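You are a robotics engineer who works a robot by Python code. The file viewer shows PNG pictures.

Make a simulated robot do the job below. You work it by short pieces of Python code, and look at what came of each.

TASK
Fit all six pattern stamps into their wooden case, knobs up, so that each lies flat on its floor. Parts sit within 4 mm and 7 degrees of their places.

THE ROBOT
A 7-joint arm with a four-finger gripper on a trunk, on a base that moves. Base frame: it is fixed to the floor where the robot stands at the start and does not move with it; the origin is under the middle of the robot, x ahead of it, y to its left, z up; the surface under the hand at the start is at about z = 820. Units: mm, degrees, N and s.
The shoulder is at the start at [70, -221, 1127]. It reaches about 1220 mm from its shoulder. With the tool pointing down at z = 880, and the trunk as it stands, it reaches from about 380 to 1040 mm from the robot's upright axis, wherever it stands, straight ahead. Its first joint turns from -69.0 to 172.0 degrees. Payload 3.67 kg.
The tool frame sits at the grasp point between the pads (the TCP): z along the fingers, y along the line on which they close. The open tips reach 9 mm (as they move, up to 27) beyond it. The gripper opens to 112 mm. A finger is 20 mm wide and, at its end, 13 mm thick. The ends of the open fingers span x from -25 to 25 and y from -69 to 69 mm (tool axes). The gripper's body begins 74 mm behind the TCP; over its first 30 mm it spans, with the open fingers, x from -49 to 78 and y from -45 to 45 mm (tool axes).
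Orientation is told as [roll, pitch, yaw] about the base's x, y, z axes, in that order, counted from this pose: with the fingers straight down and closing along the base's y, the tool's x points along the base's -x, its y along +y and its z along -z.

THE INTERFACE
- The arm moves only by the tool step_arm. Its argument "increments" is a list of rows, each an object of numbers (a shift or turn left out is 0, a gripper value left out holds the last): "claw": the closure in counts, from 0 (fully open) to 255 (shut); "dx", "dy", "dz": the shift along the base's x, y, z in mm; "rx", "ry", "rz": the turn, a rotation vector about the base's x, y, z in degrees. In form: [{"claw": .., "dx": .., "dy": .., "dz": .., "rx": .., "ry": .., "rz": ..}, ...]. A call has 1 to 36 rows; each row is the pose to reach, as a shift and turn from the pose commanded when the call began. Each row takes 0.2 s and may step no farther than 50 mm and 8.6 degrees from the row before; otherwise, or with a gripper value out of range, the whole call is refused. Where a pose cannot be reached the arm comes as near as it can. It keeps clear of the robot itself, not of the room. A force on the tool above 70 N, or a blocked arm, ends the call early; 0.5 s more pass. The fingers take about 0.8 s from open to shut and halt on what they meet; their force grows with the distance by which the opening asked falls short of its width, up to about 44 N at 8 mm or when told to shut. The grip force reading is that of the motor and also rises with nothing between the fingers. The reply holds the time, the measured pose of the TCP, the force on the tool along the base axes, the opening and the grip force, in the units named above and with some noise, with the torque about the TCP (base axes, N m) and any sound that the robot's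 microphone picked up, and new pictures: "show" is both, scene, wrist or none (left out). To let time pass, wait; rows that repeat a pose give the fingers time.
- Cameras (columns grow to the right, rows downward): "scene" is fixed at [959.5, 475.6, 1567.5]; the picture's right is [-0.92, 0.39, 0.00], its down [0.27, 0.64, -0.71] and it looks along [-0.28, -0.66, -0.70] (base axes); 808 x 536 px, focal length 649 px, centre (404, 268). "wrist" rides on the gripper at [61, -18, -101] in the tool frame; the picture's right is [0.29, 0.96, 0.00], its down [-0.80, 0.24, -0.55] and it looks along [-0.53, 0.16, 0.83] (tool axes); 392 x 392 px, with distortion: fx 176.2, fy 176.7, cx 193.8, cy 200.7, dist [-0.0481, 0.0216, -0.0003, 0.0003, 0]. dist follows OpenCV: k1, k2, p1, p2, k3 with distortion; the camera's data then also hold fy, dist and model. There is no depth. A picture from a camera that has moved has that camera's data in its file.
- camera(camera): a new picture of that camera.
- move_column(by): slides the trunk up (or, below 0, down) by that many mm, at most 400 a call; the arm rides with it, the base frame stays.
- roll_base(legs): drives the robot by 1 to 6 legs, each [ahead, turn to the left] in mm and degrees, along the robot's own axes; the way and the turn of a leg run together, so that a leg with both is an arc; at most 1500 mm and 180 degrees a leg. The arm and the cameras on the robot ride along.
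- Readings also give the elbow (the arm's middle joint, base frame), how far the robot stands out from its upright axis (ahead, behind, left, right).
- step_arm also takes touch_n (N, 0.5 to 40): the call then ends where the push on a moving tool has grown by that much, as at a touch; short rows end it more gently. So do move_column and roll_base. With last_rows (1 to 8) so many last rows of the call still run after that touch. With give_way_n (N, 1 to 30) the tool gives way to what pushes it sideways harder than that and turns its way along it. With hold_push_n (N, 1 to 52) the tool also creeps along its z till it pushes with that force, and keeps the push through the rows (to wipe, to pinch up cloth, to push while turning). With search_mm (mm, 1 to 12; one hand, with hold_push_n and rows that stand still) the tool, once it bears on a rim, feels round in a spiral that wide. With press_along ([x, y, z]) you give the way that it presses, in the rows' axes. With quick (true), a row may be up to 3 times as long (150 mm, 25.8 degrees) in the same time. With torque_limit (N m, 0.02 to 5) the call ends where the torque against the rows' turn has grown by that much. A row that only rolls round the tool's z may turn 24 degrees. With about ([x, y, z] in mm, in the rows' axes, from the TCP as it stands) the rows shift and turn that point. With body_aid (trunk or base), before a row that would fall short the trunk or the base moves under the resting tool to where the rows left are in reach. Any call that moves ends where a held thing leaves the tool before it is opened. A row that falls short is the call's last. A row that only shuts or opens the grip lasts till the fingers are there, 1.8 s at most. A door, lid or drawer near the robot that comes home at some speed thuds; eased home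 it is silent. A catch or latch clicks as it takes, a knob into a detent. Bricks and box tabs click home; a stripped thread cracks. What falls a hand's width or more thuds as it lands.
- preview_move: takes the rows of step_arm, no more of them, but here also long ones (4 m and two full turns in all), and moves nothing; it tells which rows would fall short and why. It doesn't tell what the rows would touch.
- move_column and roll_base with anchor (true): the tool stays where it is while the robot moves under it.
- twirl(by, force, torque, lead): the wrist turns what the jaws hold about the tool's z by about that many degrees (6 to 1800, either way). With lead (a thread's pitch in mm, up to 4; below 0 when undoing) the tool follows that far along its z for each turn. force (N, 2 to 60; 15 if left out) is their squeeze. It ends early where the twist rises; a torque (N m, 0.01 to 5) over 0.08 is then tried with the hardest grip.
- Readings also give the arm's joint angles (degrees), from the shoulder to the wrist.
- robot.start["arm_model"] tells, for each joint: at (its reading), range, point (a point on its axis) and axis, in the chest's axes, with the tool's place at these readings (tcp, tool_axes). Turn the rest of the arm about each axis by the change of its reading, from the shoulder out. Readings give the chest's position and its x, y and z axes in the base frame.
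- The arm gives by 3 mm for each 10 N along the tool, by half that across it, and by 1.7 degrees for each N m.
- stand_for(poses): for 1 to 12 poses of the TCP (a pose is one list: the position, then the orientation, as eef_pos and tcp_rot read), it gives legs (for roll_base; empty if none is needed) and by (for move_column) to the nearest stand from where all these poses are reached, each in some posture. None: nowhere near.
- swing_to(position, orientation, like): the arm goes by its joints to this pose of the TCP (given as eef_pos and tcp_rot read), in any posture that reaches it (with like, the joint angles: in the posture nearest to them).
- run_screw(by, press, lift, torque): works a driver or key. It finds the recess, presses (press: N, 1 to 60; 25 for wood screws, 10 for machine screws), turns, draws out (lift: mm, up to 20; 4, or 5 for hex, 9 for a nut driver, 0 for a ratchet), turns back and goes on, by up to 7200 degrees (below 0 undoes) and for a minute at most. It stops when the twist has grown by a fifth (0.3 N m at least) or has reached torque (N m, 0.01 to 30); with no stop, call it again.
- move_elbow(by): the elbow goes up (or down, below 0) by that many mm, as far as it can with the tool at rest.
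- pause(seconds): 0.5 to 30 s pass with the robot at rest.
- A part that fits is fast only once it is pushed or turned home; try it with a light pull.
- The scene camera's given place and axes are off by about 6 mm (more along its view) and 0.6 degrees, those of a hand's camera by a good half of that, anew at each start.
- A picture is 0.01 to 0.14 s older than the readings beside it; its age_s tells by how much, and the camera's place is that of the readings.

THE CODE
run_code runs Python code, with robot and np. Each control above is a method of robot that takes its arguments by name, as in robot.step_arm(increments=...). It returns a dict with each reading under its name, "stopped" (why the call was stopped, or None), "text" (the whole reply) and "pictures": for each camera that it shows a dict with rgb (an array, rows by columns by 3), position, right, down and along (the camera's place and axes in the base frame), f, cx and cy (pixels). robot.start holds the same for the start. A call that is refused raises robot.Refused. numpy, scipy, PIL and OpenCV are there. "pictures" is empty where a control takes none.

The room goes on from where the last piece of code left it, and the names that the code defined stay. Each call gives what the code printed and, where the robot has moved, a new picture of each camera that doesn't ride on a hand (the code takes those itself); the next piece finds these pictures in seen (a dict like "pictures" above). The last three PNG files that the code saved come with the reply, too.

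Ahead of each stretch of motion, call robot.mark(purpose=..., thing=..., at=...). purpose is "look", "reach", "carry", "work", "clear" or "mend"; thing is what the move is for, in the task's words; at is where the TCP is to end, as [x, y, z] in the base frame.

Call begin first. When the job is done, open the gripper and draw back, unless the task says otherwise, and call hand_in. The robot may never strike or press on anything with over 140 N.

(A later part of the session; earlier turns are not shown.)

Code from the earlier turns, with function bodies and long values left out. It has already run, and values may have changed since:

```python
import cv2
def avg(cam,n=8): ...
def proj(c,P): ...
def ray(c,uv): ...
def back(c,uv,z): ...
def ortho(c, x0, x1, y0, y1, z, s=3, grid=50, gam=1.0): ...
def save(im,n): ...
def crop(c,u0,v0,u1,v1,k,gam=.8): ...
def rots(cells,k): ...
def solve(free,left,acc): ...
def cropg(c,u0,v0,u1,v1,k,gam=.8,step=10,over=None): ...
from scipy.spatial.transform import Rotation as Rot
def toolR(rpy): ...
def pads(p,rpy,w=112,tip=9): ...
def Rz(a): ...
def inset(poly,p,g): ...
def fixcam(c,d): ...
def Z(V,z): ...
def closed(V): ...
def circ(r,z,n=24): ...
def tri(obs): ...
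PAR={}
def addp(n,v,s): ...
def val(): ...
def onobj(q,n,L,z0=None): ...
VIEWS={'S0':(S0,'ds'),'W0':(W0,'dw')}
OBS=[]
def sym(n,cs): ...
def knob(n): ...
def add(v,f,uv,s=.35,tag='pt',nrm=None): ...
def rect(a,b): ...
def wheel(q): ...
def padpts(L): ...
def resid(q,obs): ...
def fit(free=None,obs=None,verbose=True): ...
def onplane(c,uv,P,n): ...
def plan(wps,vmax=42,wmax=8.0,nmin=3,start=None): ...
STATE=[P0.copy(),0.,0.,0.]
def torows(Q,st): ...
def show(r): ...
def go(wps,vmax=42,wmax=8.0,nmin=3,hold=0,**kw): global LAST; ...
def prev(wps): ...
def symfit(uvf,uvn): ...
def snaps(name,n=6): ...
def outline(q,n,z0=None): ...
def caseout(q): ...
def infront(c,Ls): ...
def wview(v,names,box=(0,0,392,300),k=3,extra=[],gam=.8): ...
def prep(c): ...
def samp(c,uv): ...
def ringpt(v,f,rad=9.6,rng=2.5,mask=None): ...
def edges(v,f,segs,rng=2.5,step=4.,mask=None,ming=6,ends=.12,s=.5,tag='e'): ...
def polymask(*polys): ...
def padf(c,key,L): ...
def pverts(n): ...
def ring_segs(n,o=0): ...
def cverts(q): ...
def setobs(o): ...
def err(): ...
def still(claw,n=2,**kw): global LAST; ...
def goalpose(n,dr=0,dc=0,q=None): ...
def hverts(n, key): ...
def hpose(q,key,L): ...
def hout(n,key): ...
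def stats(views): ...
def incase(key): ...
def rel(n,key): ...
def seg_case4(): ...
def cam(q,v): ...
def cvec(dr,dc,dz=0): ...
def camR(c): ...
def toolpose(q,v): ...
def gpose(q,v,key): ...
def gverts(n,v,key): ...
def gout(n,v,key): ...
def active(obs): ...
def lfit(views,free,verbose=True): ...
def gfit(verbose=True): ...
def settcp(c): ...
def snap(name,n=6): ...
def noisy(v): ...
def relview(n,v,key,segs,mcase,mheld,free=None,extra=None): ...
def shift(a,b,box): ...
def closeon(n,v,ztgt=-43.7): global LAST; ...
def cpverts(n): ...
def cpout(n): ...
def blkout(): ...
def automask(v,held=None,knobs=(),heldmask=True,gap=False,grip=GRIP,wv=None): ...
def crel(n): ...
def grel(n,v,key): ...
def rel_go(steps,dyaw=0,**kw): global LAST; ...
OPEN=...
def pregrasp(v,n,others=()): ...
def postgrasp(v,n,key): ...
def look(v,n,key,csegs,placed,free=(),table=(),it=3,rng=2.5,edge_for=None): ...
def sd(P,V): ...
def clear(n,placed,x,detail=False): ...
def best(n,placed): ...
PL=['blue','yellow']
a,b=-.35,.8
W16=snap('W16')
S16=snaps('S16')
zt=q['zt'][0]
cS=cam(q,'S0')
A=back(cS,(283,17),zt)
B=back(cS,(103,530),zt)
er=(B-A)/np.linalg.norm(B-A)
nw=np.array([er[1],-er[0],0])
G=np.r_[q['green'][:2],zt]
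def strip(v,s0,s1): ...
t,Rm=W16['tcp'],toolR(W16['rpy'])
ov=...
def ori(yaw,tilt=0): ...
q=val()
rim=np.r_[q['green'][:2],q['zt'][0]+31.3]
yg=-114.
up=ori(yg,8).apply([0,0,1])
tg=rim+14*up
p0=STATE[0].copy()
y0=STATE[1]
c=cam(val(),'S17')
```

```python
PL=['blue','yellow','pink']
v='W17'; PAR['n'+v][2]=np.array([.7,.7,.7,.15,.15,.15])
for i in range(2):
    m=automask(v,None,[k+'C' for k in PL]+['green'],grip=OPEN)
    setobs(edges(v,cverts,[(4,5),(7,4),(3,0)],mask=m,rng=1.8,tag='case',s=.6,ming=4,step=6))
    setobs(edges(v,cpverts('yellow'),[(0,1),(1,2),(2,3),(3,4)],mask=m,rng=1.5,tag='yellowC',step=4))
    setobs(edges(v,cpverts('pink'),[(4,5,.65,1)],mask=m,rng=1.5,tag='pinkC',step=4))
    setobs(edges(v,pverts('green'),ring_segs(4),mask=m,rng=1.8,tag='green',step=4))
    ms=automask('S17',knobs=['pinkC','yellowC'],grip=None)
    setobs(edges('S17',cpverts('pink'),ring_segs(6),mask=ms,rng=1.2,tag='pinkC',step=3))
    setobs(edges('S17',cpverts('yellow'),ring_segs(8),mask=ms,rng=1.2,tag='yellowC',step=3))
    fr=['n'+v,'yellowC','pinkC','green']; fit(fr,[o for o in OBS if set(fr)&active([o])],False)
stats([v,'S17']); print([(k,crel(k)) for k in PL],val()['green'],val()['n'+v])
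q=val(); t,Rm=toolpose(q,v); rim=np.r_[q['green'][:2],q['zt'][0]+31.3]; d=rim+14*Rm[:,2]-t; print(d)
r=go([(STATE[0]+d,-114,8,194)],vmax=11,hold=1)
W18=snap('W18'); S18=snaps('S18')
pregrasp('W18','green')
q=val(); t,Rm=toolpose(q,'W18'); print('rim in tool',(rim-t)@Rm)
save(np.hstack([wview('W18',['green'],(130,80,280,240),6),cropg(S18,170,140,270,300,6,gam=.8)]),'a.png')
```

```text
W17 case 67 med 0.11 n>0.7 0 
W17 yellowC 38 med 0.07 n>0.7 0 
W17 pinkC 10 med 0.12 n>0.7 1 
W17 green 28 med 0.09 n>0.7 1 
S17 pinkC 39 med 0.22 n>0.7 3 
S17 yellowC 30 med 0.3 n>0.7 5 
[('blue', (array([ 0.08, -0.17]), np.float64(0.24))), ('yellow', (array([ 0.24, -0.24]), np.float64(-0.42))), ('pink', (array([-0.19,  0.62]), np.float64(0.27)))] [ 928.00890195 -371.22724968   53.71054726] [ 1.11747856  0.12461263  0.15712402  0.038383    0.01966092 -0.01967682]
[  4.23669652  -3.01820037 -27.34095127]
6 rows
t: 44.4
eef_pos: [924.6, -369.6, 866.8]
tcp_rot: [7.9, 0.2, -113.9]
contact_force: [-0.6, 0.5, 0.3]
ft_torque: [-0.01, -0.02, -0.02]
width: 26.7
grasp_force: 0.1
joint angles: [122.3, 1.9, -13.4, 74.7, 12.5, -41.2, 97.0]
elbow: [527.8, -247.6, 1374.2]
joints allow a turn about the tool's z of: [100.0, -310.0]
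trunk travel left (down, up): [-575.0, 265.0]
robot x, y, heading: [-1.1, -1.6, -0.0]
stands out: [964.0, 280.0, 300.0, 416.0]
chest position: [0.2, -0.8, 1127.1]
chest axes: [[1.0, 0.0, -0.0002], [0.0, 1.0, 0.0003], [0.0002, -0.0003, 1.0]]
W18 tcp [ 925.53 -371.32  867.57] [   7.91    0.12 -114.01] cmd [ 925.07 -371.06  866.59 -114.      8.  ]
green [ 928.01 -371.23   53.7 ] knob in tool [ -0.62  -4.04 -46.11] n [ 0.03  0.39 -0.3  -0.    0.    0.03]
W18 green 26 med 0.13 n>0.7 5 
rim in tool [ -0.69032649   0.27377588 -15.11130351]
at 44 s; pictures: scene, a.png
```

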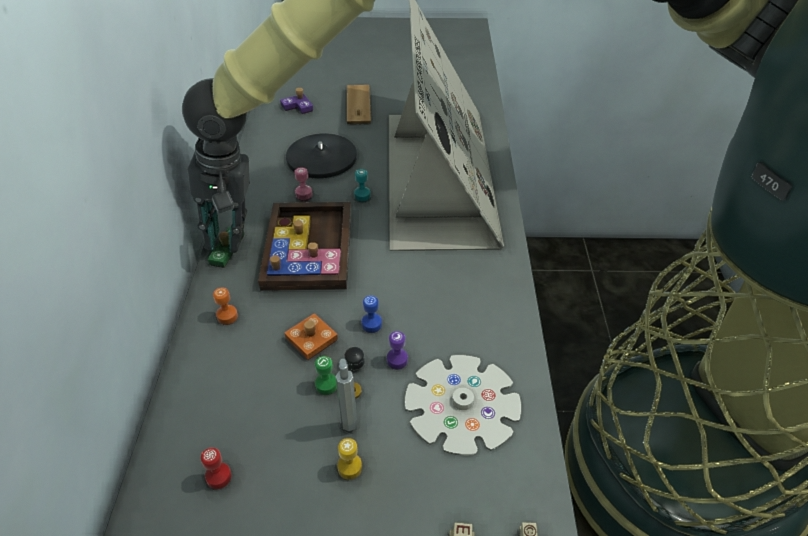

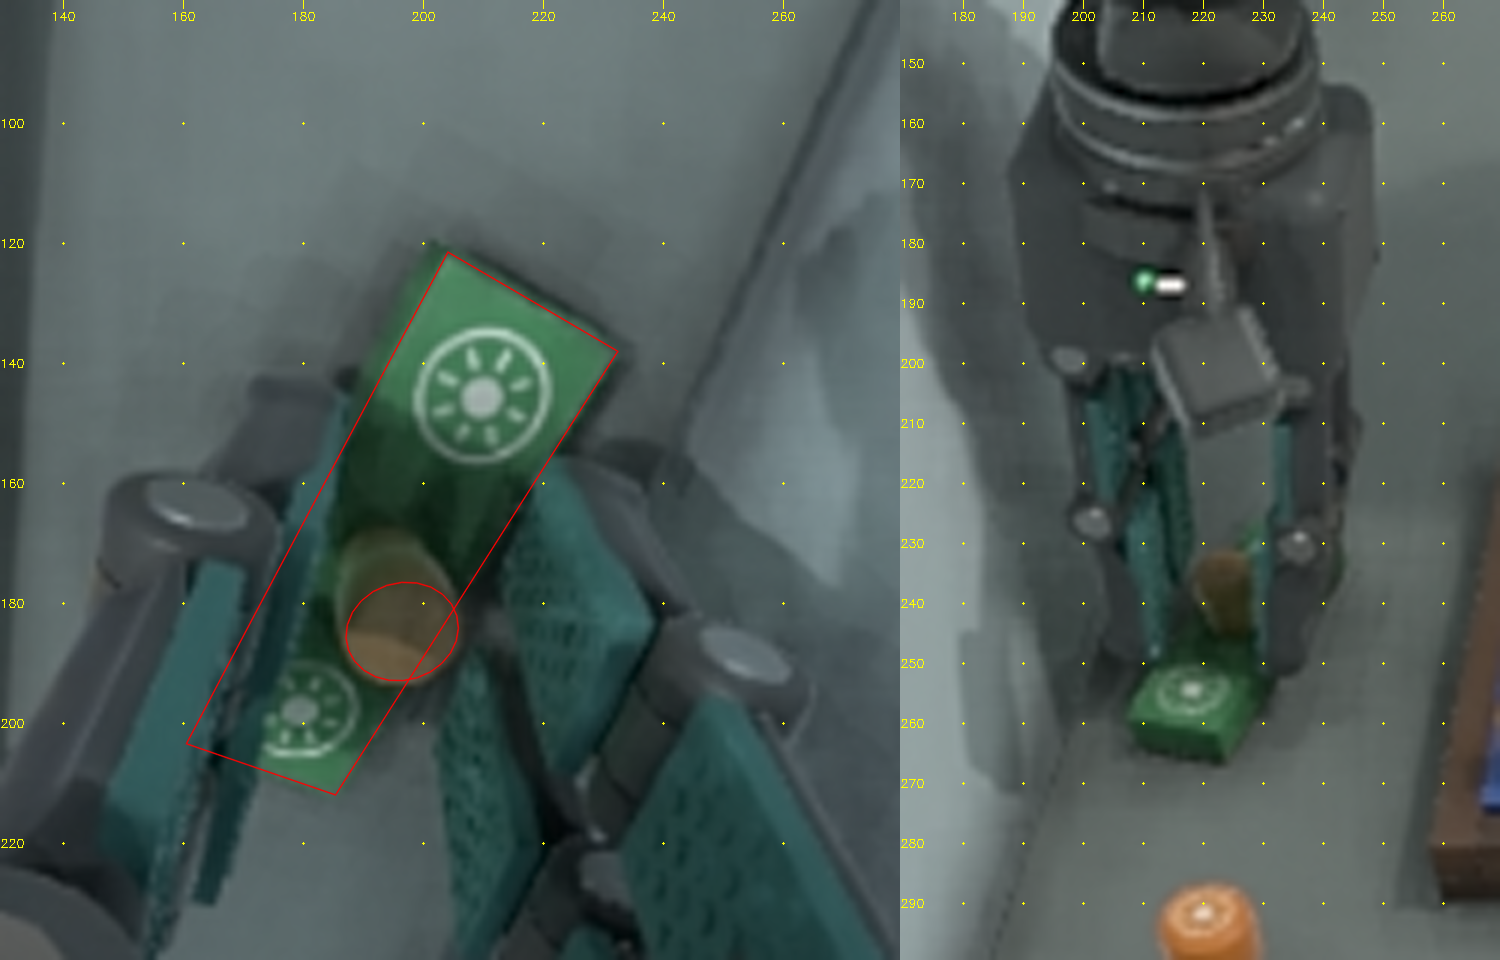

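```python
d=Rm@np.array([-.7,.2,-.8])
Q=np.array([np.r_[STATE[0]+d,STATE[1],STATE[2],c] for c in (203,218,238,238)])
r=robot.step_arm(increments=torows(Q,STATE)); LAST=r; STATE[0]=STATE[0]+d; STATE[3]=238; print(r['text'].split('joint angles')[0])
W19=snap('W19'); S19=snaps('S19')
def gpose(q,v,key):
    t,Rm=toolpose(q,v); d=q[key]; Rp=Rm@Rot.from_rotvec(np.radians([d[3],d[4],0])).as_matrix()@Rz(d[5])
    return t+Rm@d[:3]+(Rp@[0,0,-31.3] if key=='gg' else 0), Rp
addp('gg',[.05,0,-14.2,-7.9,0,167.7],[.3,.3,1,4,1,2])
v='W19'
for it in range(3):
    setobs(edges(v,gverts('green',v,'gg'),ring_segs(4),mask=automask(v,gap=True),rng=3-.7*it,tag='held',step=2)); lfit([v],['gg'],it==2)
stats([v]); t,Rp=gpose(val(),v,'gg'); print(t,np.degrees(Rp[:2,2]))
save(np.hstack([wview(v,[],(130,80,280,240),6,extra=gout('green',v,'gg')),cropg(S19,190,200,260,280,12,gam=.8)]),'a.png')
```

```text
t: 45.4
eef_pos: [926.3, -370.1, 867.4]
tcp_rot: [7.7, 0.0, -114.1]
contact_force: [0.0, 1.5, 1.0]
mean force: [-0.76, 0.2, 0.93]
ft_torque: [-0.02, 0.03, -0.01]
width: 11.5
grasp_force: 19.7

W19 tcp [ 926.63 -370.26  866.61] [   7.69    0.06 -113.94] cmd [ 925.64 -370.54  865.83 -114.      8.  ]
gg [ -0.24  -0.24 -14.49  -7.24   1.97 164.47] +- [0.21 0.25 0.89 1.01 0.72 0.33]
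W19 held 35 med 0.3 n>0.7 6 
[ 928.95708762 -369.80576057  820.94334693] [-1.22732225 -1.66648283]
at 45 s; pictures: scene, a.png
```

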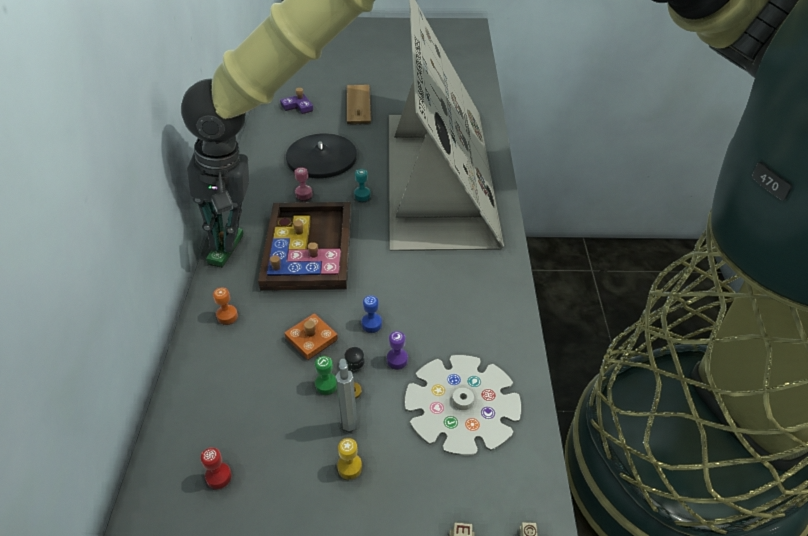

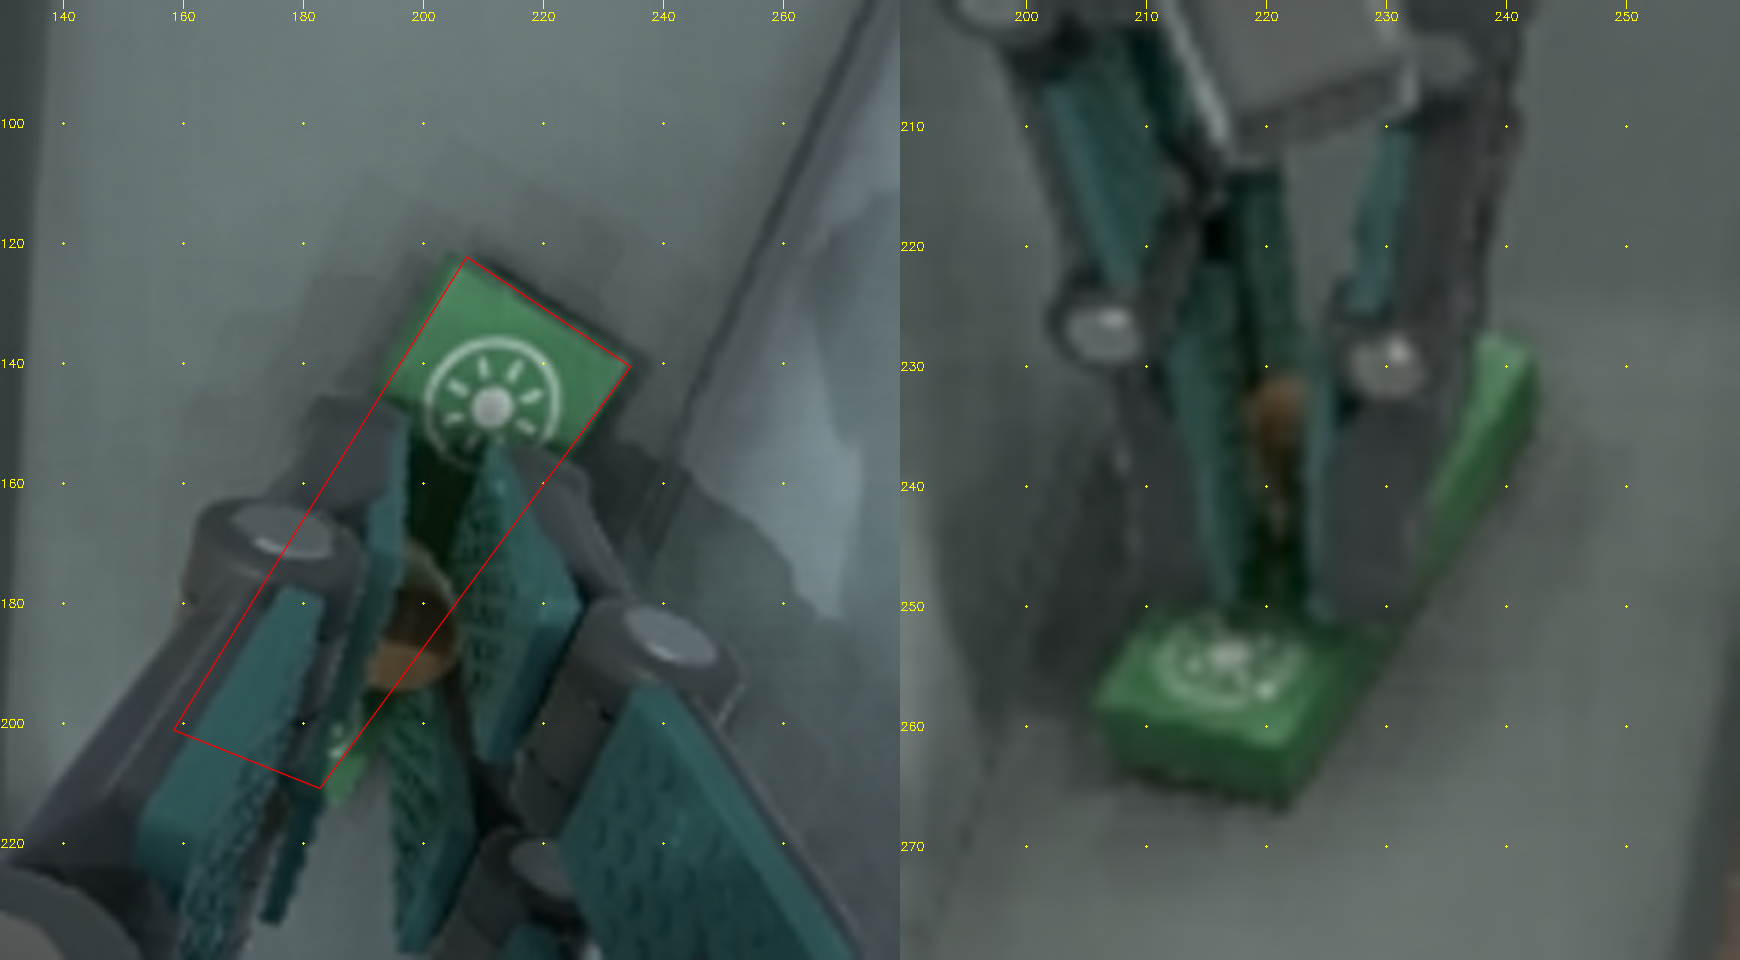

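```python
def gpts(v,key,L):
    def f(q): t,Rp=gpose(q,v,key); return np.array([(a*q['p'][0],b*q['p'][0],q['h'][0]) for a,b in L])@Rp.T+t
    return f
def ringedge(v,key,cs,rad,mask,wv=None,rng=1.5):
    # bright ring as line observations
    prep(VIEWS[v][0]); q=val(); c=cam(q,v); an=np.arange(36)*np.pi/18; wv=wv or v
    def P(q,a): t,Rp=gpose(q,wv,key); rr=q['rr'][0]; return np.c_[cs[0]*q['p'][0]+rr*np.cos(a),cs[1]*q['p'][0]+rr*np.sin(a),np.full(len(a),q['h'][0])]@Rp.T+t
    a=proj(c,P(q,an)); d=proj(c,P(q,an+.01))-a; d/=np.linalg.norm(d,axis=1)[:,None]; nr=np.c_[-d[:,1],d[:,0]]; o=np.arange(-rng,rng+.01,.05)
    pr=samp(c,a[:,None]+o[None,:,None]*nr[:,None]).min(-1); k=pr.argmax(1); ok=(k>0)&(k<len(o)-1)&~mask(a)
    aa=an[ok]; return (v,lambda q:P(q,aa),(a+o[k][:,None]*nr)[ok],nr[ok],.3,'ring')
addp('rr',8.7,.3)
OBS[:]=[o for o in OBS if not(o[0] in('W19','S19'))]
addp('gg',[.05,0,-14.2,-2,0,165],[.25,.25,1.2,5,2,3])
add('W19',gpts('W19','gg',[(1,0)]),(211.6,147.3),.25,'sun')
add('W19',lambda q:gverts('green','W19','gg')(q)[[1,2,0]],[(234.5,140.2),(206.5,122.7),(184.8,213.8)],.7,'rough')
add('S19',gpts('W19','gg',[(1,0)]),(217,254.1),.3,'sun')
add('S19',lambda q:gverts('green','W19','gg')(q)[[1,2,3]],[(205.7,257.8),(221.3,261.5),(242.3,228.5)],.5,'rough')
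lfit(['W19','S19'],['gg'])
for it in range(2):
    m=automask('W19',gap=True)
    setobs(edges('W19',gverts('green','W19','gg'),[(1,2),(0,1)],mask=m,rng=1.5,tag='held',step=2))
    setobs(ringedge('W19','gg',(1,0),8.7,m))
    lfit(['W19','S19'],['gg','rr','nW19'])
stats(['W19','S19']); t,Rp=gpose(val(),'W19','gg'); print(t,np.degrees(Rp[:2,2]), gverts('green','W19','gg')(val())[4:,2])
save(np.hstack([wview('W19',[],(160,105,250,225),8,extra=gout('green','W19','gg')),cropg(cam(val(),'S19'),190,200,260,280,12,gam=.8,over=gout('green','W19','gg'))]),'a.png')
```

```text
gg [ -0.14   0.07 -13.35  -4.45  -0.01 166.74] +- [0.2  0.23 0.49 1.03 0.66 0.49]
gg [ -0.2    0.18 -13.4   -3.95  -0.   167.22] +- [0.17 0.22 0.59 0.77 0.61 0.26]
rr [8.56] +- [0.08]
nW19 [-0.11 -0.07  0.09 -0.01  0.01  0.01] +- [0.28 0.37 0.36 0.1  0.1  0.1 ]
gg [ -0.19   0.18 -13.42  -3.73  -0.07 167.37] +- [0.17 0.22 0.59 0.77 0.61 0.27]
rr [8.56] +- [0.08]
nW19 [-0.12 -0.08  0.09 -0.01  0.01  0.01] +- [0.28 0.37 0.36 0.1  0.1  0.1 ]
W19 sun 2 med 0.04 n>0.7 0 [-0. -0.]
W19 rough 6 med 0.34 n>0.7 1 [ 0.3  0.2 -0.5  0.4  1.4 -0.1]
S19 sun 2 med 0.02 n>0.7 0 [0. 0.]
S19 rough 6 med 0.1 n>0.7 0 [-0.2  0.  -0.1 -0.1  0.1  0.5]
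W19 held 29 med 0.48 n>0.7 11 
W19 ring 18 med 0.09 n>0.7 0 
[ 930.3600521  -371.8438775   822.21232221] [-3.6003471   1.63038381] [822.51952684 823.73215243 821.90511758 820.692492  ]
at 45 s; pictures: a.png
```

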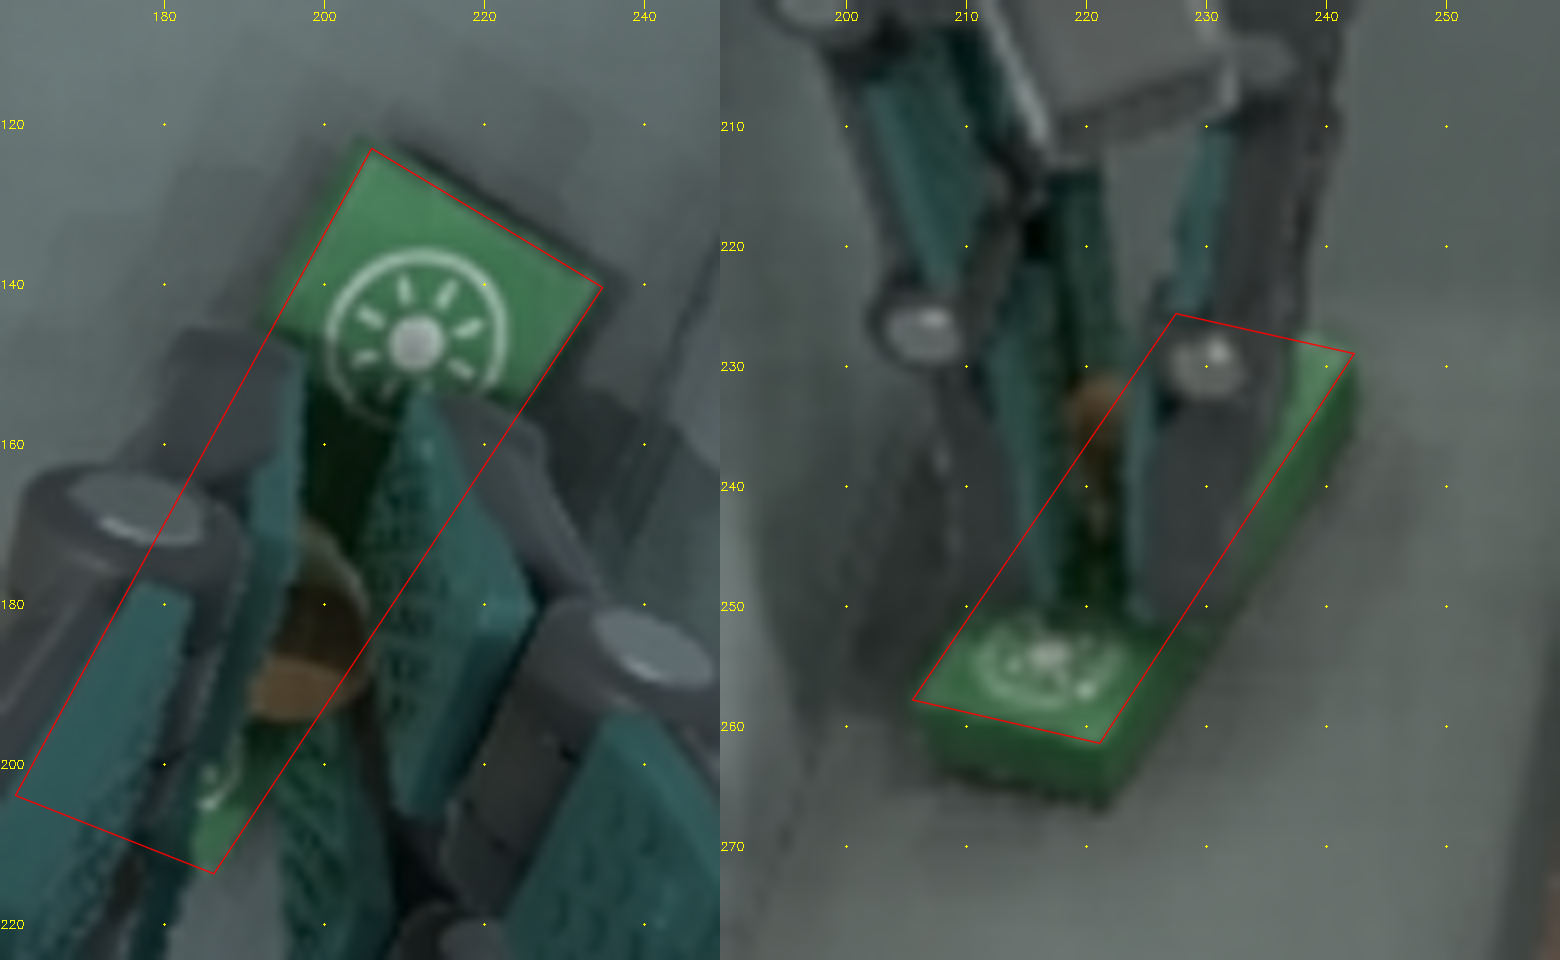

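```python
def tcp_for(n,key,dr,dc,dz,yaw,tilt):
    q=val(); d=q[key]; Rm=ori(yaw,tilt).as_matrix(); Rp=Rm@Rot.from_rotvec(np.radians([d[3],d[4],0])).as_matrix()@Rz(d[5])
    off=Rm@d[:3]+(Rp@[0,0,-31.3] if key=='gg' else 0)
    return np.r_[goalpose(n,dr,dc)[0],q['zt'][0]+q['zc'][0]+dz]-off
yaw2=val()['case'][2]+90-val()['gg'][5]; T=tcp_for('green','gg',-.1,2,17,yaw2,3.7); print(T,yaw2)
robot.mark(purpose='carry',thing='green pattern stamp',at=(T-[0,0,17]).round(1).tolist())
p0=STATE[0].copy()
r=go([(p0-7*nw+[0,0,24],-114,8,238),(p0-42*nw+[0,-8,58],-92,6,238),([835,-385,928],-50,4,238),(T+[7,0,20],yaw2-6,3.7,238),(T,yaw2,3.7,238)],hold=1)
W20=snap('W20'); S20=snaps('S20')
save(wview('W20',['case'],(60,30,392,260),4,gam=.7,extra=gout('green','W20','gg')+cpout('blue')+cpout('yellow')+cpout('pink')),'a.png'); save(cropg(cam(val(),'S20'),255,160,355,260,10,gam=.7,over=gout('green','W20','gg')),'b.png')
```

```text
[ 786.83962535 -391.40021573  894.38451201] -8.881872781395884
17 rows
t: 49.1
eef_pos: [786.8, -390.7, 896.2]
tcp_rot: [3.9, 0.1, -9.1]
contact_force: [0.1, -0.5, -0.3]
ft_torque: [-0.01, 0.02, 0.04]
width: 11.5
grasp_force: 18.9
joint angles: [135.5, 25.0, 4.6, 93.7, -25.2, -43.3, 13.4]
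elbow: [427.3, -439.0, 1439.4]
joints allow a turn about the tool's z of: [220.0, -210.0]
trunk travel left (down, up): [-575.0, 265.0]
robot x, y, heading: [-1.1, -1.6, -0.0]
stands out: [843.0, 280.0, 300.0, 519.0]
chest position: [0.2, -0.9, 1126.5]
chest axes: [[1.0, 0.0, -0.0002], [0.0, 1.0, 0.0004], [0.0002, -0.0004, 1.0]]
W20 tcp [ 787.9  -391.81  894.72] [ 3.94  0.08 -9.07] cmd [ 786.84 -391.4   894.38   -8.88    3.7 ]
at 49 s; pictures: scene, a.png, b.png
```

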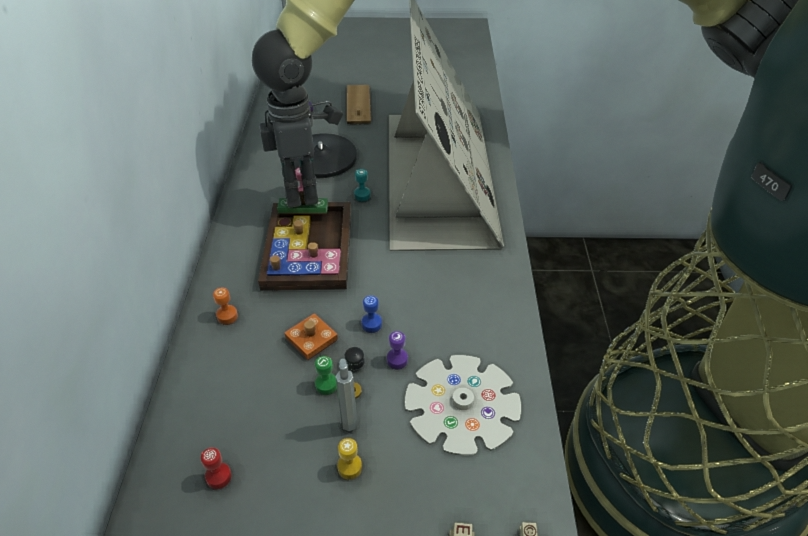

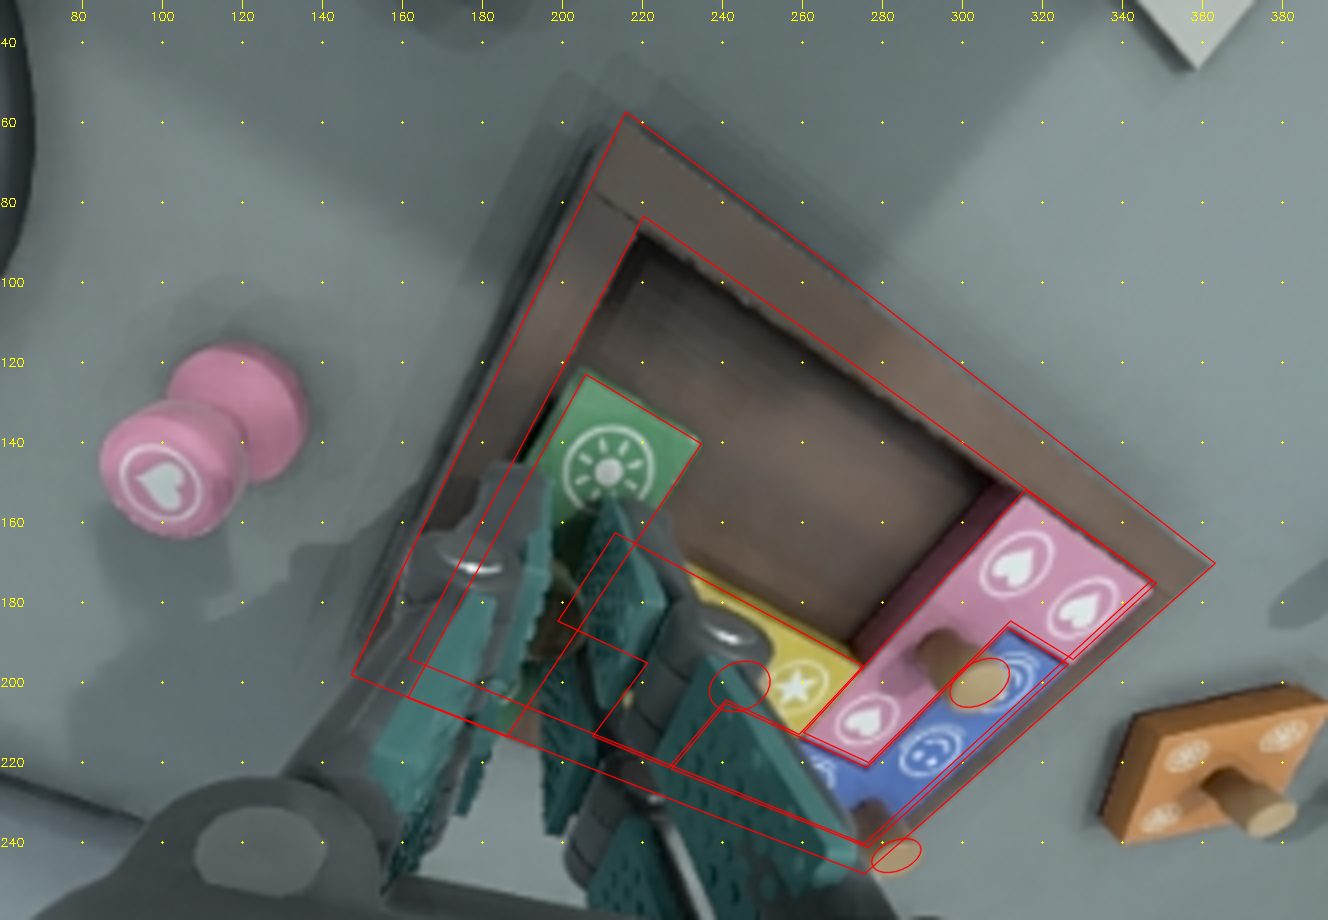

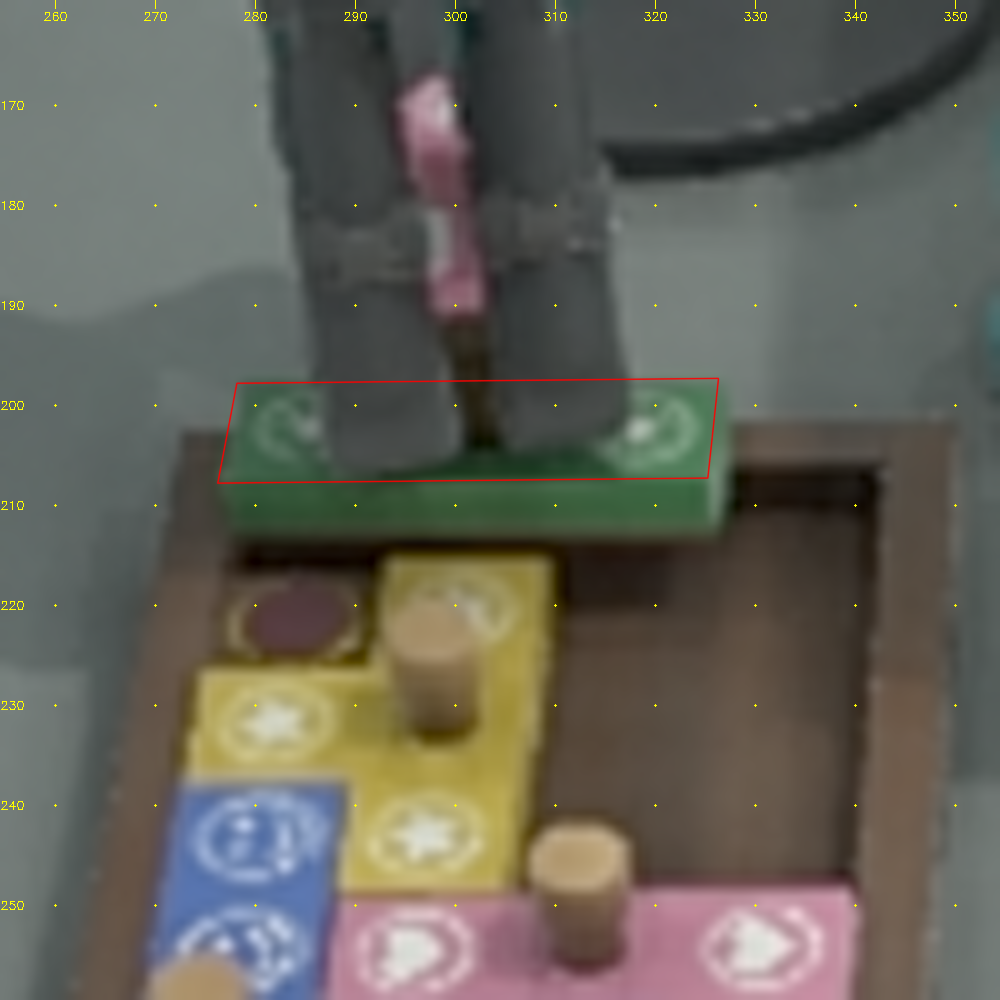

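```python
v='W20'; PAR['n'+v][2]=np.array([.7,.7,.7,.15,.15,.15])
OBS[:]=[o for o in OBS if not(o[0]=='W19' and o[5] in('held','rough'))]
add(v,lambda q:cverts(q)[[3,7]],[(219.3,86.5),(214.3,60)],1.,'rough'); lfit([v],['n'+v],False); OBS[:]=[o for o in OBS if not(o[0]==v and o[5]=='rough')]
def blob(c,uv,r=2.5):
    prep(c); uv=np.array(uv,float)
    for i in range(5):
        g=np.stack(np.meshgrid(np.arange(-r,r+.01,.1),np.arange(-r,r+.01,.1)),-1); ok=np.hypot(g[...,0],g[...,1])<=r
        w=samp(c,uv+g).min(-1); w=np.clip(w-(w[ok].max()+w[ok].min())/2,0,None)*ok; uv=uv+(g*w[...,None]).sum((0,1))/w.sum()
    return uv
u=blob(W20,(211.5,147),4.3); print(u,blob(W19,(211.5,147),4.3)); add(v,gpts(v,'gg',[(1,0)]),u,.2,'sun')
u=blob(S20,(318.4,202.2),2); print(u); add('S20',gpts(v,'gg',[(1,0)]),u,.25,'sun')
segG=[(2,3),(6,7),(7,4,0,.6),(3,0,0,.3),(5,6)]
for it in range(3):
    m=automask(v,('green','gg'),['pinkC','blueC','orange'])
    setobs(edges(v,cverts,[(2,3,.36,1),(6,7),(7,4,0,.6),(3,0,0,.3),(5,6)],mask=m,rng=2-.25*it,tag='case',s=.6,ming=4,step=6))
    setobs(edges(v,cpverts('pink'),[(4,5),(1,2),(0,1),(2,3),(5,0)],mask=m,rng=1.3,tag='pinkC',step=5))
    setobs(edges(v,cpverts('yellow'),[(0,1)],mask=m,rng=1.3,tag='yellowC',step=4))
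    setobs(edges(v,pverts('orange'),ring_segs(4),mask=m,rng=1.5,tag='orange',step=5))
    m=automask(v,gap=True)
    setobs(edges(v,gverts('green',v,'gg'),ring_segs(4),mask=m,rng=1.2,tag='held',step=2)); setobs(ringedge(v,'gg',(1,0),8.7,m))
    setobs(edges('S20',gverts('green',v,'gg'),[(0,1),(1,2),(2,3,0,.17),(2,3,.87,1),(3,0)],rng=1.2,tag='held',step=2.5,ming=4))
    if it<2: fr=['n'+v,'gg']; fit(fr,[o for o in OBS if set(fr)&active([o])],False)
    else: gfit(False)
print(val()['gg'].round(2),val()['n'+v].round(2),grel('green',v,'gg'),[(k,crel(k)) for k in PL]); stats([v,'S20'])
for o in OBS:
    if o[0] in(v,'S20') and o[5]=='held': print((resid(val(),[o])[0]*o[4]).round(1))
for dr in(-.6,-.3,0,.3): print(dr,clear('green',PL,(dr,2,0),True))
save(np.hstack([wview(v,['case'],(160,70,260,225),6,gam=.7,extra=gout('green',v,'gg')),cropg(cam(val(),'S20'),265,160,358,253,10,gam=.7,over=gout('green','W20','gg')+[gverts('green',v,'gg')(val())[4:6]])]),'a.png')
```

```text
[211.97961617 147.16357905] [211.90987166 146.87421437]
[318.57422357 202.45420326]
[ -0.18   0.13 -13.81  -3.73  -0.34 166.87] [-1.42  0.09  0.19 -0.01 -0.06 -0.08] {'d': array([-0.34,  2.17, 17.09]), 'yaw': np.float64(-0.79), 'up': array([-0.27,  0.27])} [('blue', (array([ 0.03, -0.17]), np.float64(0.23))), ('yellow', (array([ 0.32, -0.22]), np.float64(-0.39))), ('pink', (array([0.07, 0.69]), np.float64(-0.14)))]
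W20 sun 2 med 0.23 n>0.7 0 [-0.3  0.2]
S20 sun 2 med 0.11 n>0.7 0 [ 0.2 -0.1]
W20 case 77 med 0.24 n>0.7 9 
W20 pinkC 30 med 0.11 n>0.7 0 
W20 yellowC 6 med 0.17 n>0.7 0 [-0.2 -0.2 -0.2 -0.1 -0.  -0.1]
W20 orange 18 med 0.12 n>0.7 0 
W20 held 36 med 0.26 n>0.7 7 
W20 ring 18 med 0.06 n>0.7 0 
S20 held 31 med 0.04 n>0.7 5 
[-0.5  0.3  0.1  0.  -0.1  0.2  0.6  0.1 -0.  -0.   0.1  0.3  0.2 -0.7 -0.8 -1.  -1.  -0.8  0.2  0.2  0.1 -1.1 -1.1  0.4  0.4  0.3  0.2  0.3  0.3
  0.3  0.3  0.3  0.2  0.2  0.4 -0.2]
[-0.2 -0.  -0.  -0.  -0.   1.   1.  -0.2 -0.  -0.  -0.  -0.  -0.  -0.  -0.   0.7 -0.  -0.2 -1.1 -1.  -1.1 -0.4  0.2  0.2 -0.   0.   0.  -0.1  0.
 -0.5 -0.4]
-0.6 {'wall': 0.07, 'block': 1.48, 'blue': 57.51, 'yellow': 1.76, 'pink': 85.51}
-0.3 {'wall': 0.37, 'block': 1.18, 'blue': 57.21, 'yellow': 1.46, 'pink': 85.21}
0 {'wall': 0.67, 'block': 0.88, 'blue': 56.91, 'yellow': 1.16, 'pink': 84.91}
0.3 {'wall': 0.97, 'block': 0.58, 'blue': 56.61, 'yellow': 0.86, 'pink': 84.61}
at 49 s; pictures: a.png
```

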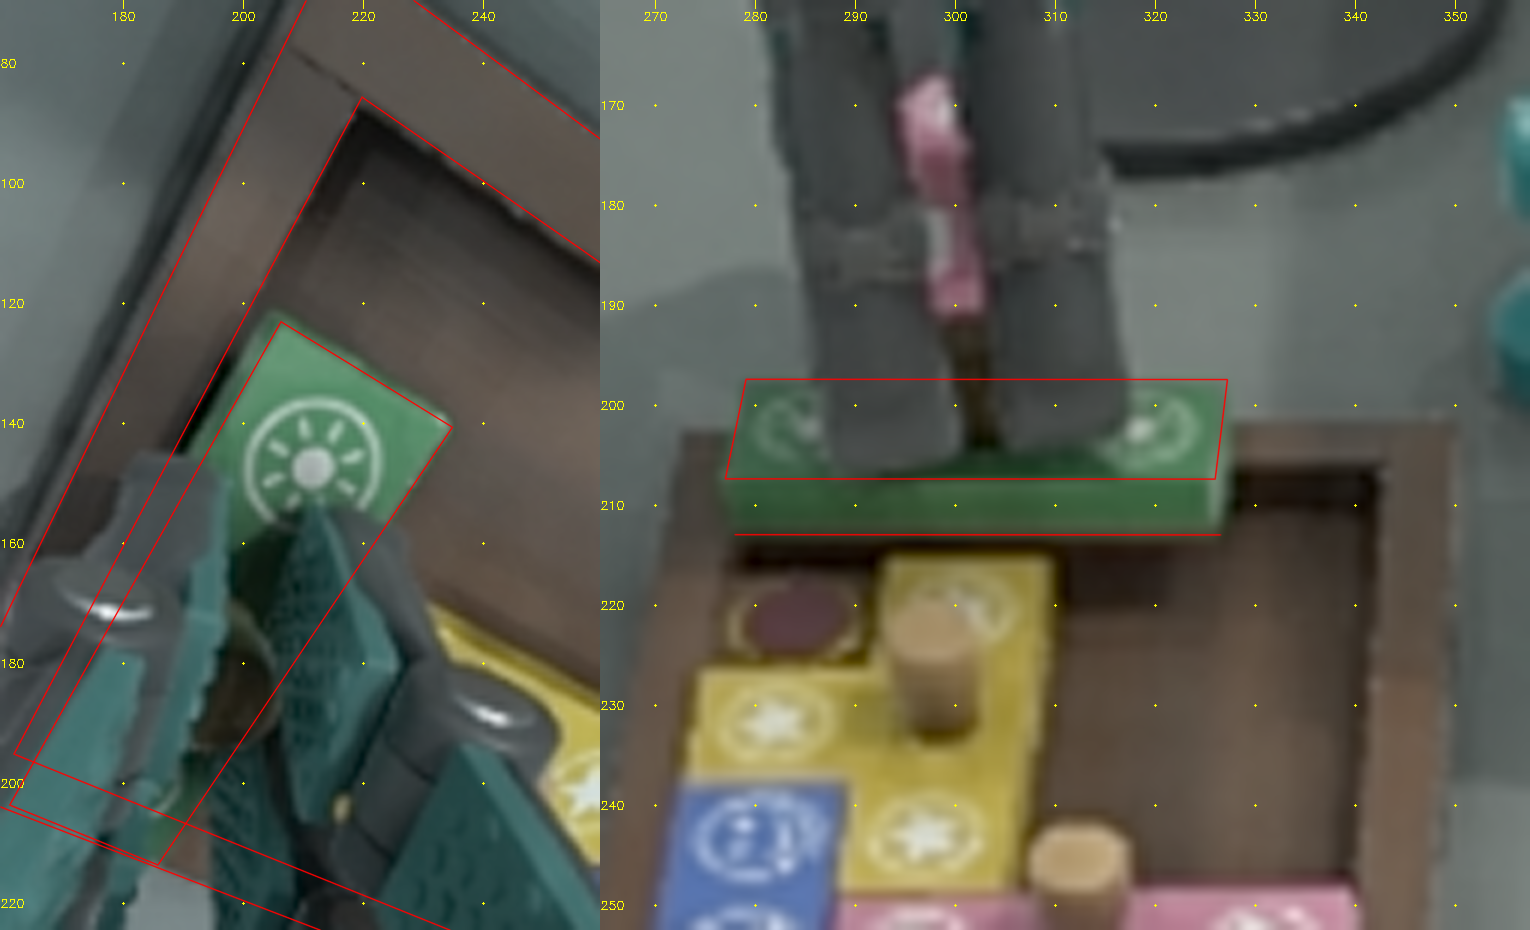

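```python
W20b=avg('wrist',24); W20['rgb']=W20b['rgb']; W20.pop('up',None); prep(W20)
save(np.hstack([cropg(W20,180,55,260,165,9,gam=.6),cropg(W20,172,190,202,225,20,gam=.6).repeat(1,0)[:700] if False else np.pad(cropg(W20,172,190,202,225,20,gam=.6),((0,290),(0,0),(0,0)))]),'a.png')
save(cropg(W20,240,80,380,240,7,gam=.6),'b.png')
o=[o for o in OBS if o[0]=='W20' and o[5]=='case'][0]; e=resid(val(),[o])[0]*o[4]
for u,n_,x in zip(o[2],o[3],e): print(u.round(0),n_.round(1),x.round(1),end=' | ')
```

```text
[309. 148.] [ 0.6 -0.8] -0.3 | [305. 145.] [ 0.6 -0.8] -0.1 | [300. 142.] [ 0.6 -0.8] 0.0 | [295. 138.] [ 0.6 -0.8] -0.2 | [290. 135.] [ 0.6 -0.8] 0.1 | [284. 131.] [ 0.6 -0.8] 0.2 | [279. 128.] [ 0.6 -0.8] 1.0 | [274. 123.] [ 0.6 -0.8] 0.0 | [267. 120.] [ 0.6 -0.8] 1.0 | [262. 116.] [ 0.6 -0.8] 0.9 | [255. 112.] [ 0.6 -0.8] 1.0 | [249. 107.] [ 0.6 -0.8] 1.0 | [243. 103.] [ 0.6 -0.8] 1.0 | [236.  98.] [ 0.6 -0.8] 1.2 | [229.  94.] [ 0.6 -0.8] 1.3 | [222.  89.] [ 0.6 -0.8] 1.2 | [361. 170.] [ 0.6 -0.8] -0.2 | [358. 168.] [ 0.6 -0.8] -0.0 | [354. 165.] [ 0.6 -0.8] 0.1 | [351. 162.] [ 0.6 -0.8] -0.1 | [348. 160.] [ 0.6 -0.8] -0.3 | [344. 157.] [ 0.6 -0.8] 0.1 | [340. 154.] [ 0.6 -0.8] -0.0 | [336. 151.] [ 0.6 -0.8] -0.0 | [332. 148.] [ 0.6 -0.8] 0.5 | [324. 142.] [ 0.6 -0.8] 0.1 | [320. 139.] [ 0.6 -0.8] 0.4 | [316. 135.] [ 0.6 -0.8] -0.0 | [311. 132.] [ 0.6 -0.8] 0.2 | [306. 128.] [ 0.6 -0.8] 0.3 | [302. 125.] [ 0.6 -0.8] -0.0 | [297. 121.] [ 0.6 -0.8] -0.2 | [292. 117.] [ 0.6 -0.8] 0.2 | [287. 113.] [ 0.6 -0.8] 0.1 | [281. 109.] [ 0.6 -0.8] -0.1 | [276. 105.] [ 0.6 -0.8] -0.5 | [270. 101.] [ 0.6 -0.8] -0.1 | [265.  96.] [ 0.6 -0.8] -0.4 | [259.  92.] [ 0.6 -0.8] -0.4 | [253.  87.] [ 0.6 -0.8] -0.5 | [246.  82.] [ 0.6 -0.8] -0.4 | [240.  77.] [ 0.6 -0.8] -0.4 | [233.  72.]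 [ 0.6 -0.8] -0.4 | [226.  67.] [ 0.6 -0.8] -0.5 | [219.  62.] [ 0.6 -0.8] -0.6 | [214.  63.] [-0.9 -0.4] 0.6 | [210.  71.] [-0.9 -0.4] 0.7 | [202.  86.] [-0.9 -0.4] -0.6 | [199.  94.] [-0.9 -0.4] 0.6 | [195. 101.] [-0.9 -0.4] 0.2 | [192. 107.] [-0.9 -0.4] 0.3 | [186. 120.] [-0.9 -0.4] 0.6 | [182. 126.] [-0.9 -0.4] -0.3 | [180. 132.] [-0.9 -0.4] -0.2 | [177. 138.] [-0.9 -0.4] -0.4 | [174. 143.] [-0.9 -0.4] -0.4 | [172. 149.] [-0.9 -0.4] -0.2 | [169. 154.] [-0.9 -0.4] -0.2 | [218.  89.] [-0.9 -0.5] 0.2 | [214.  96.] [-0.9 -0.5] -0.0 | [210. 103.] [-0.9 -0.5] 0.1 | [206. 110.] [-0.9 -0.5] -0.3 | [292. 234.] [0.7 0.7] 0.2 | [296. 230.] [0.7 0.7] 0.0 | [300. 227.] [0.7 0.7] 0.1 | [304. 223.] [0.7 0.7] 0.2 | [308. 219.] [0.7 0.7] -0.0 | [313. 215.] [0.7 0.7] 0.2 | [317. 211.] [0.7 0.7] 0.2 | [322. 207.] [0.7 0.7] 0.3 | [327. 202.] [0.7 0.7] 0.2 | [332. 198.] [0.7 0.7] 0.2 | [337. 193.] [0.7 0.7] 0.2 | [342. 189.] [0.7 0.7] 0.2 | [348. 184.] [0.7 0.8] 0.3 | [354. 179.] [0.7 0.8] 0.2 | [360. 173.] [0.7 0.8] 0.2 |
at 49 s; pictures: a.png, b.png
```

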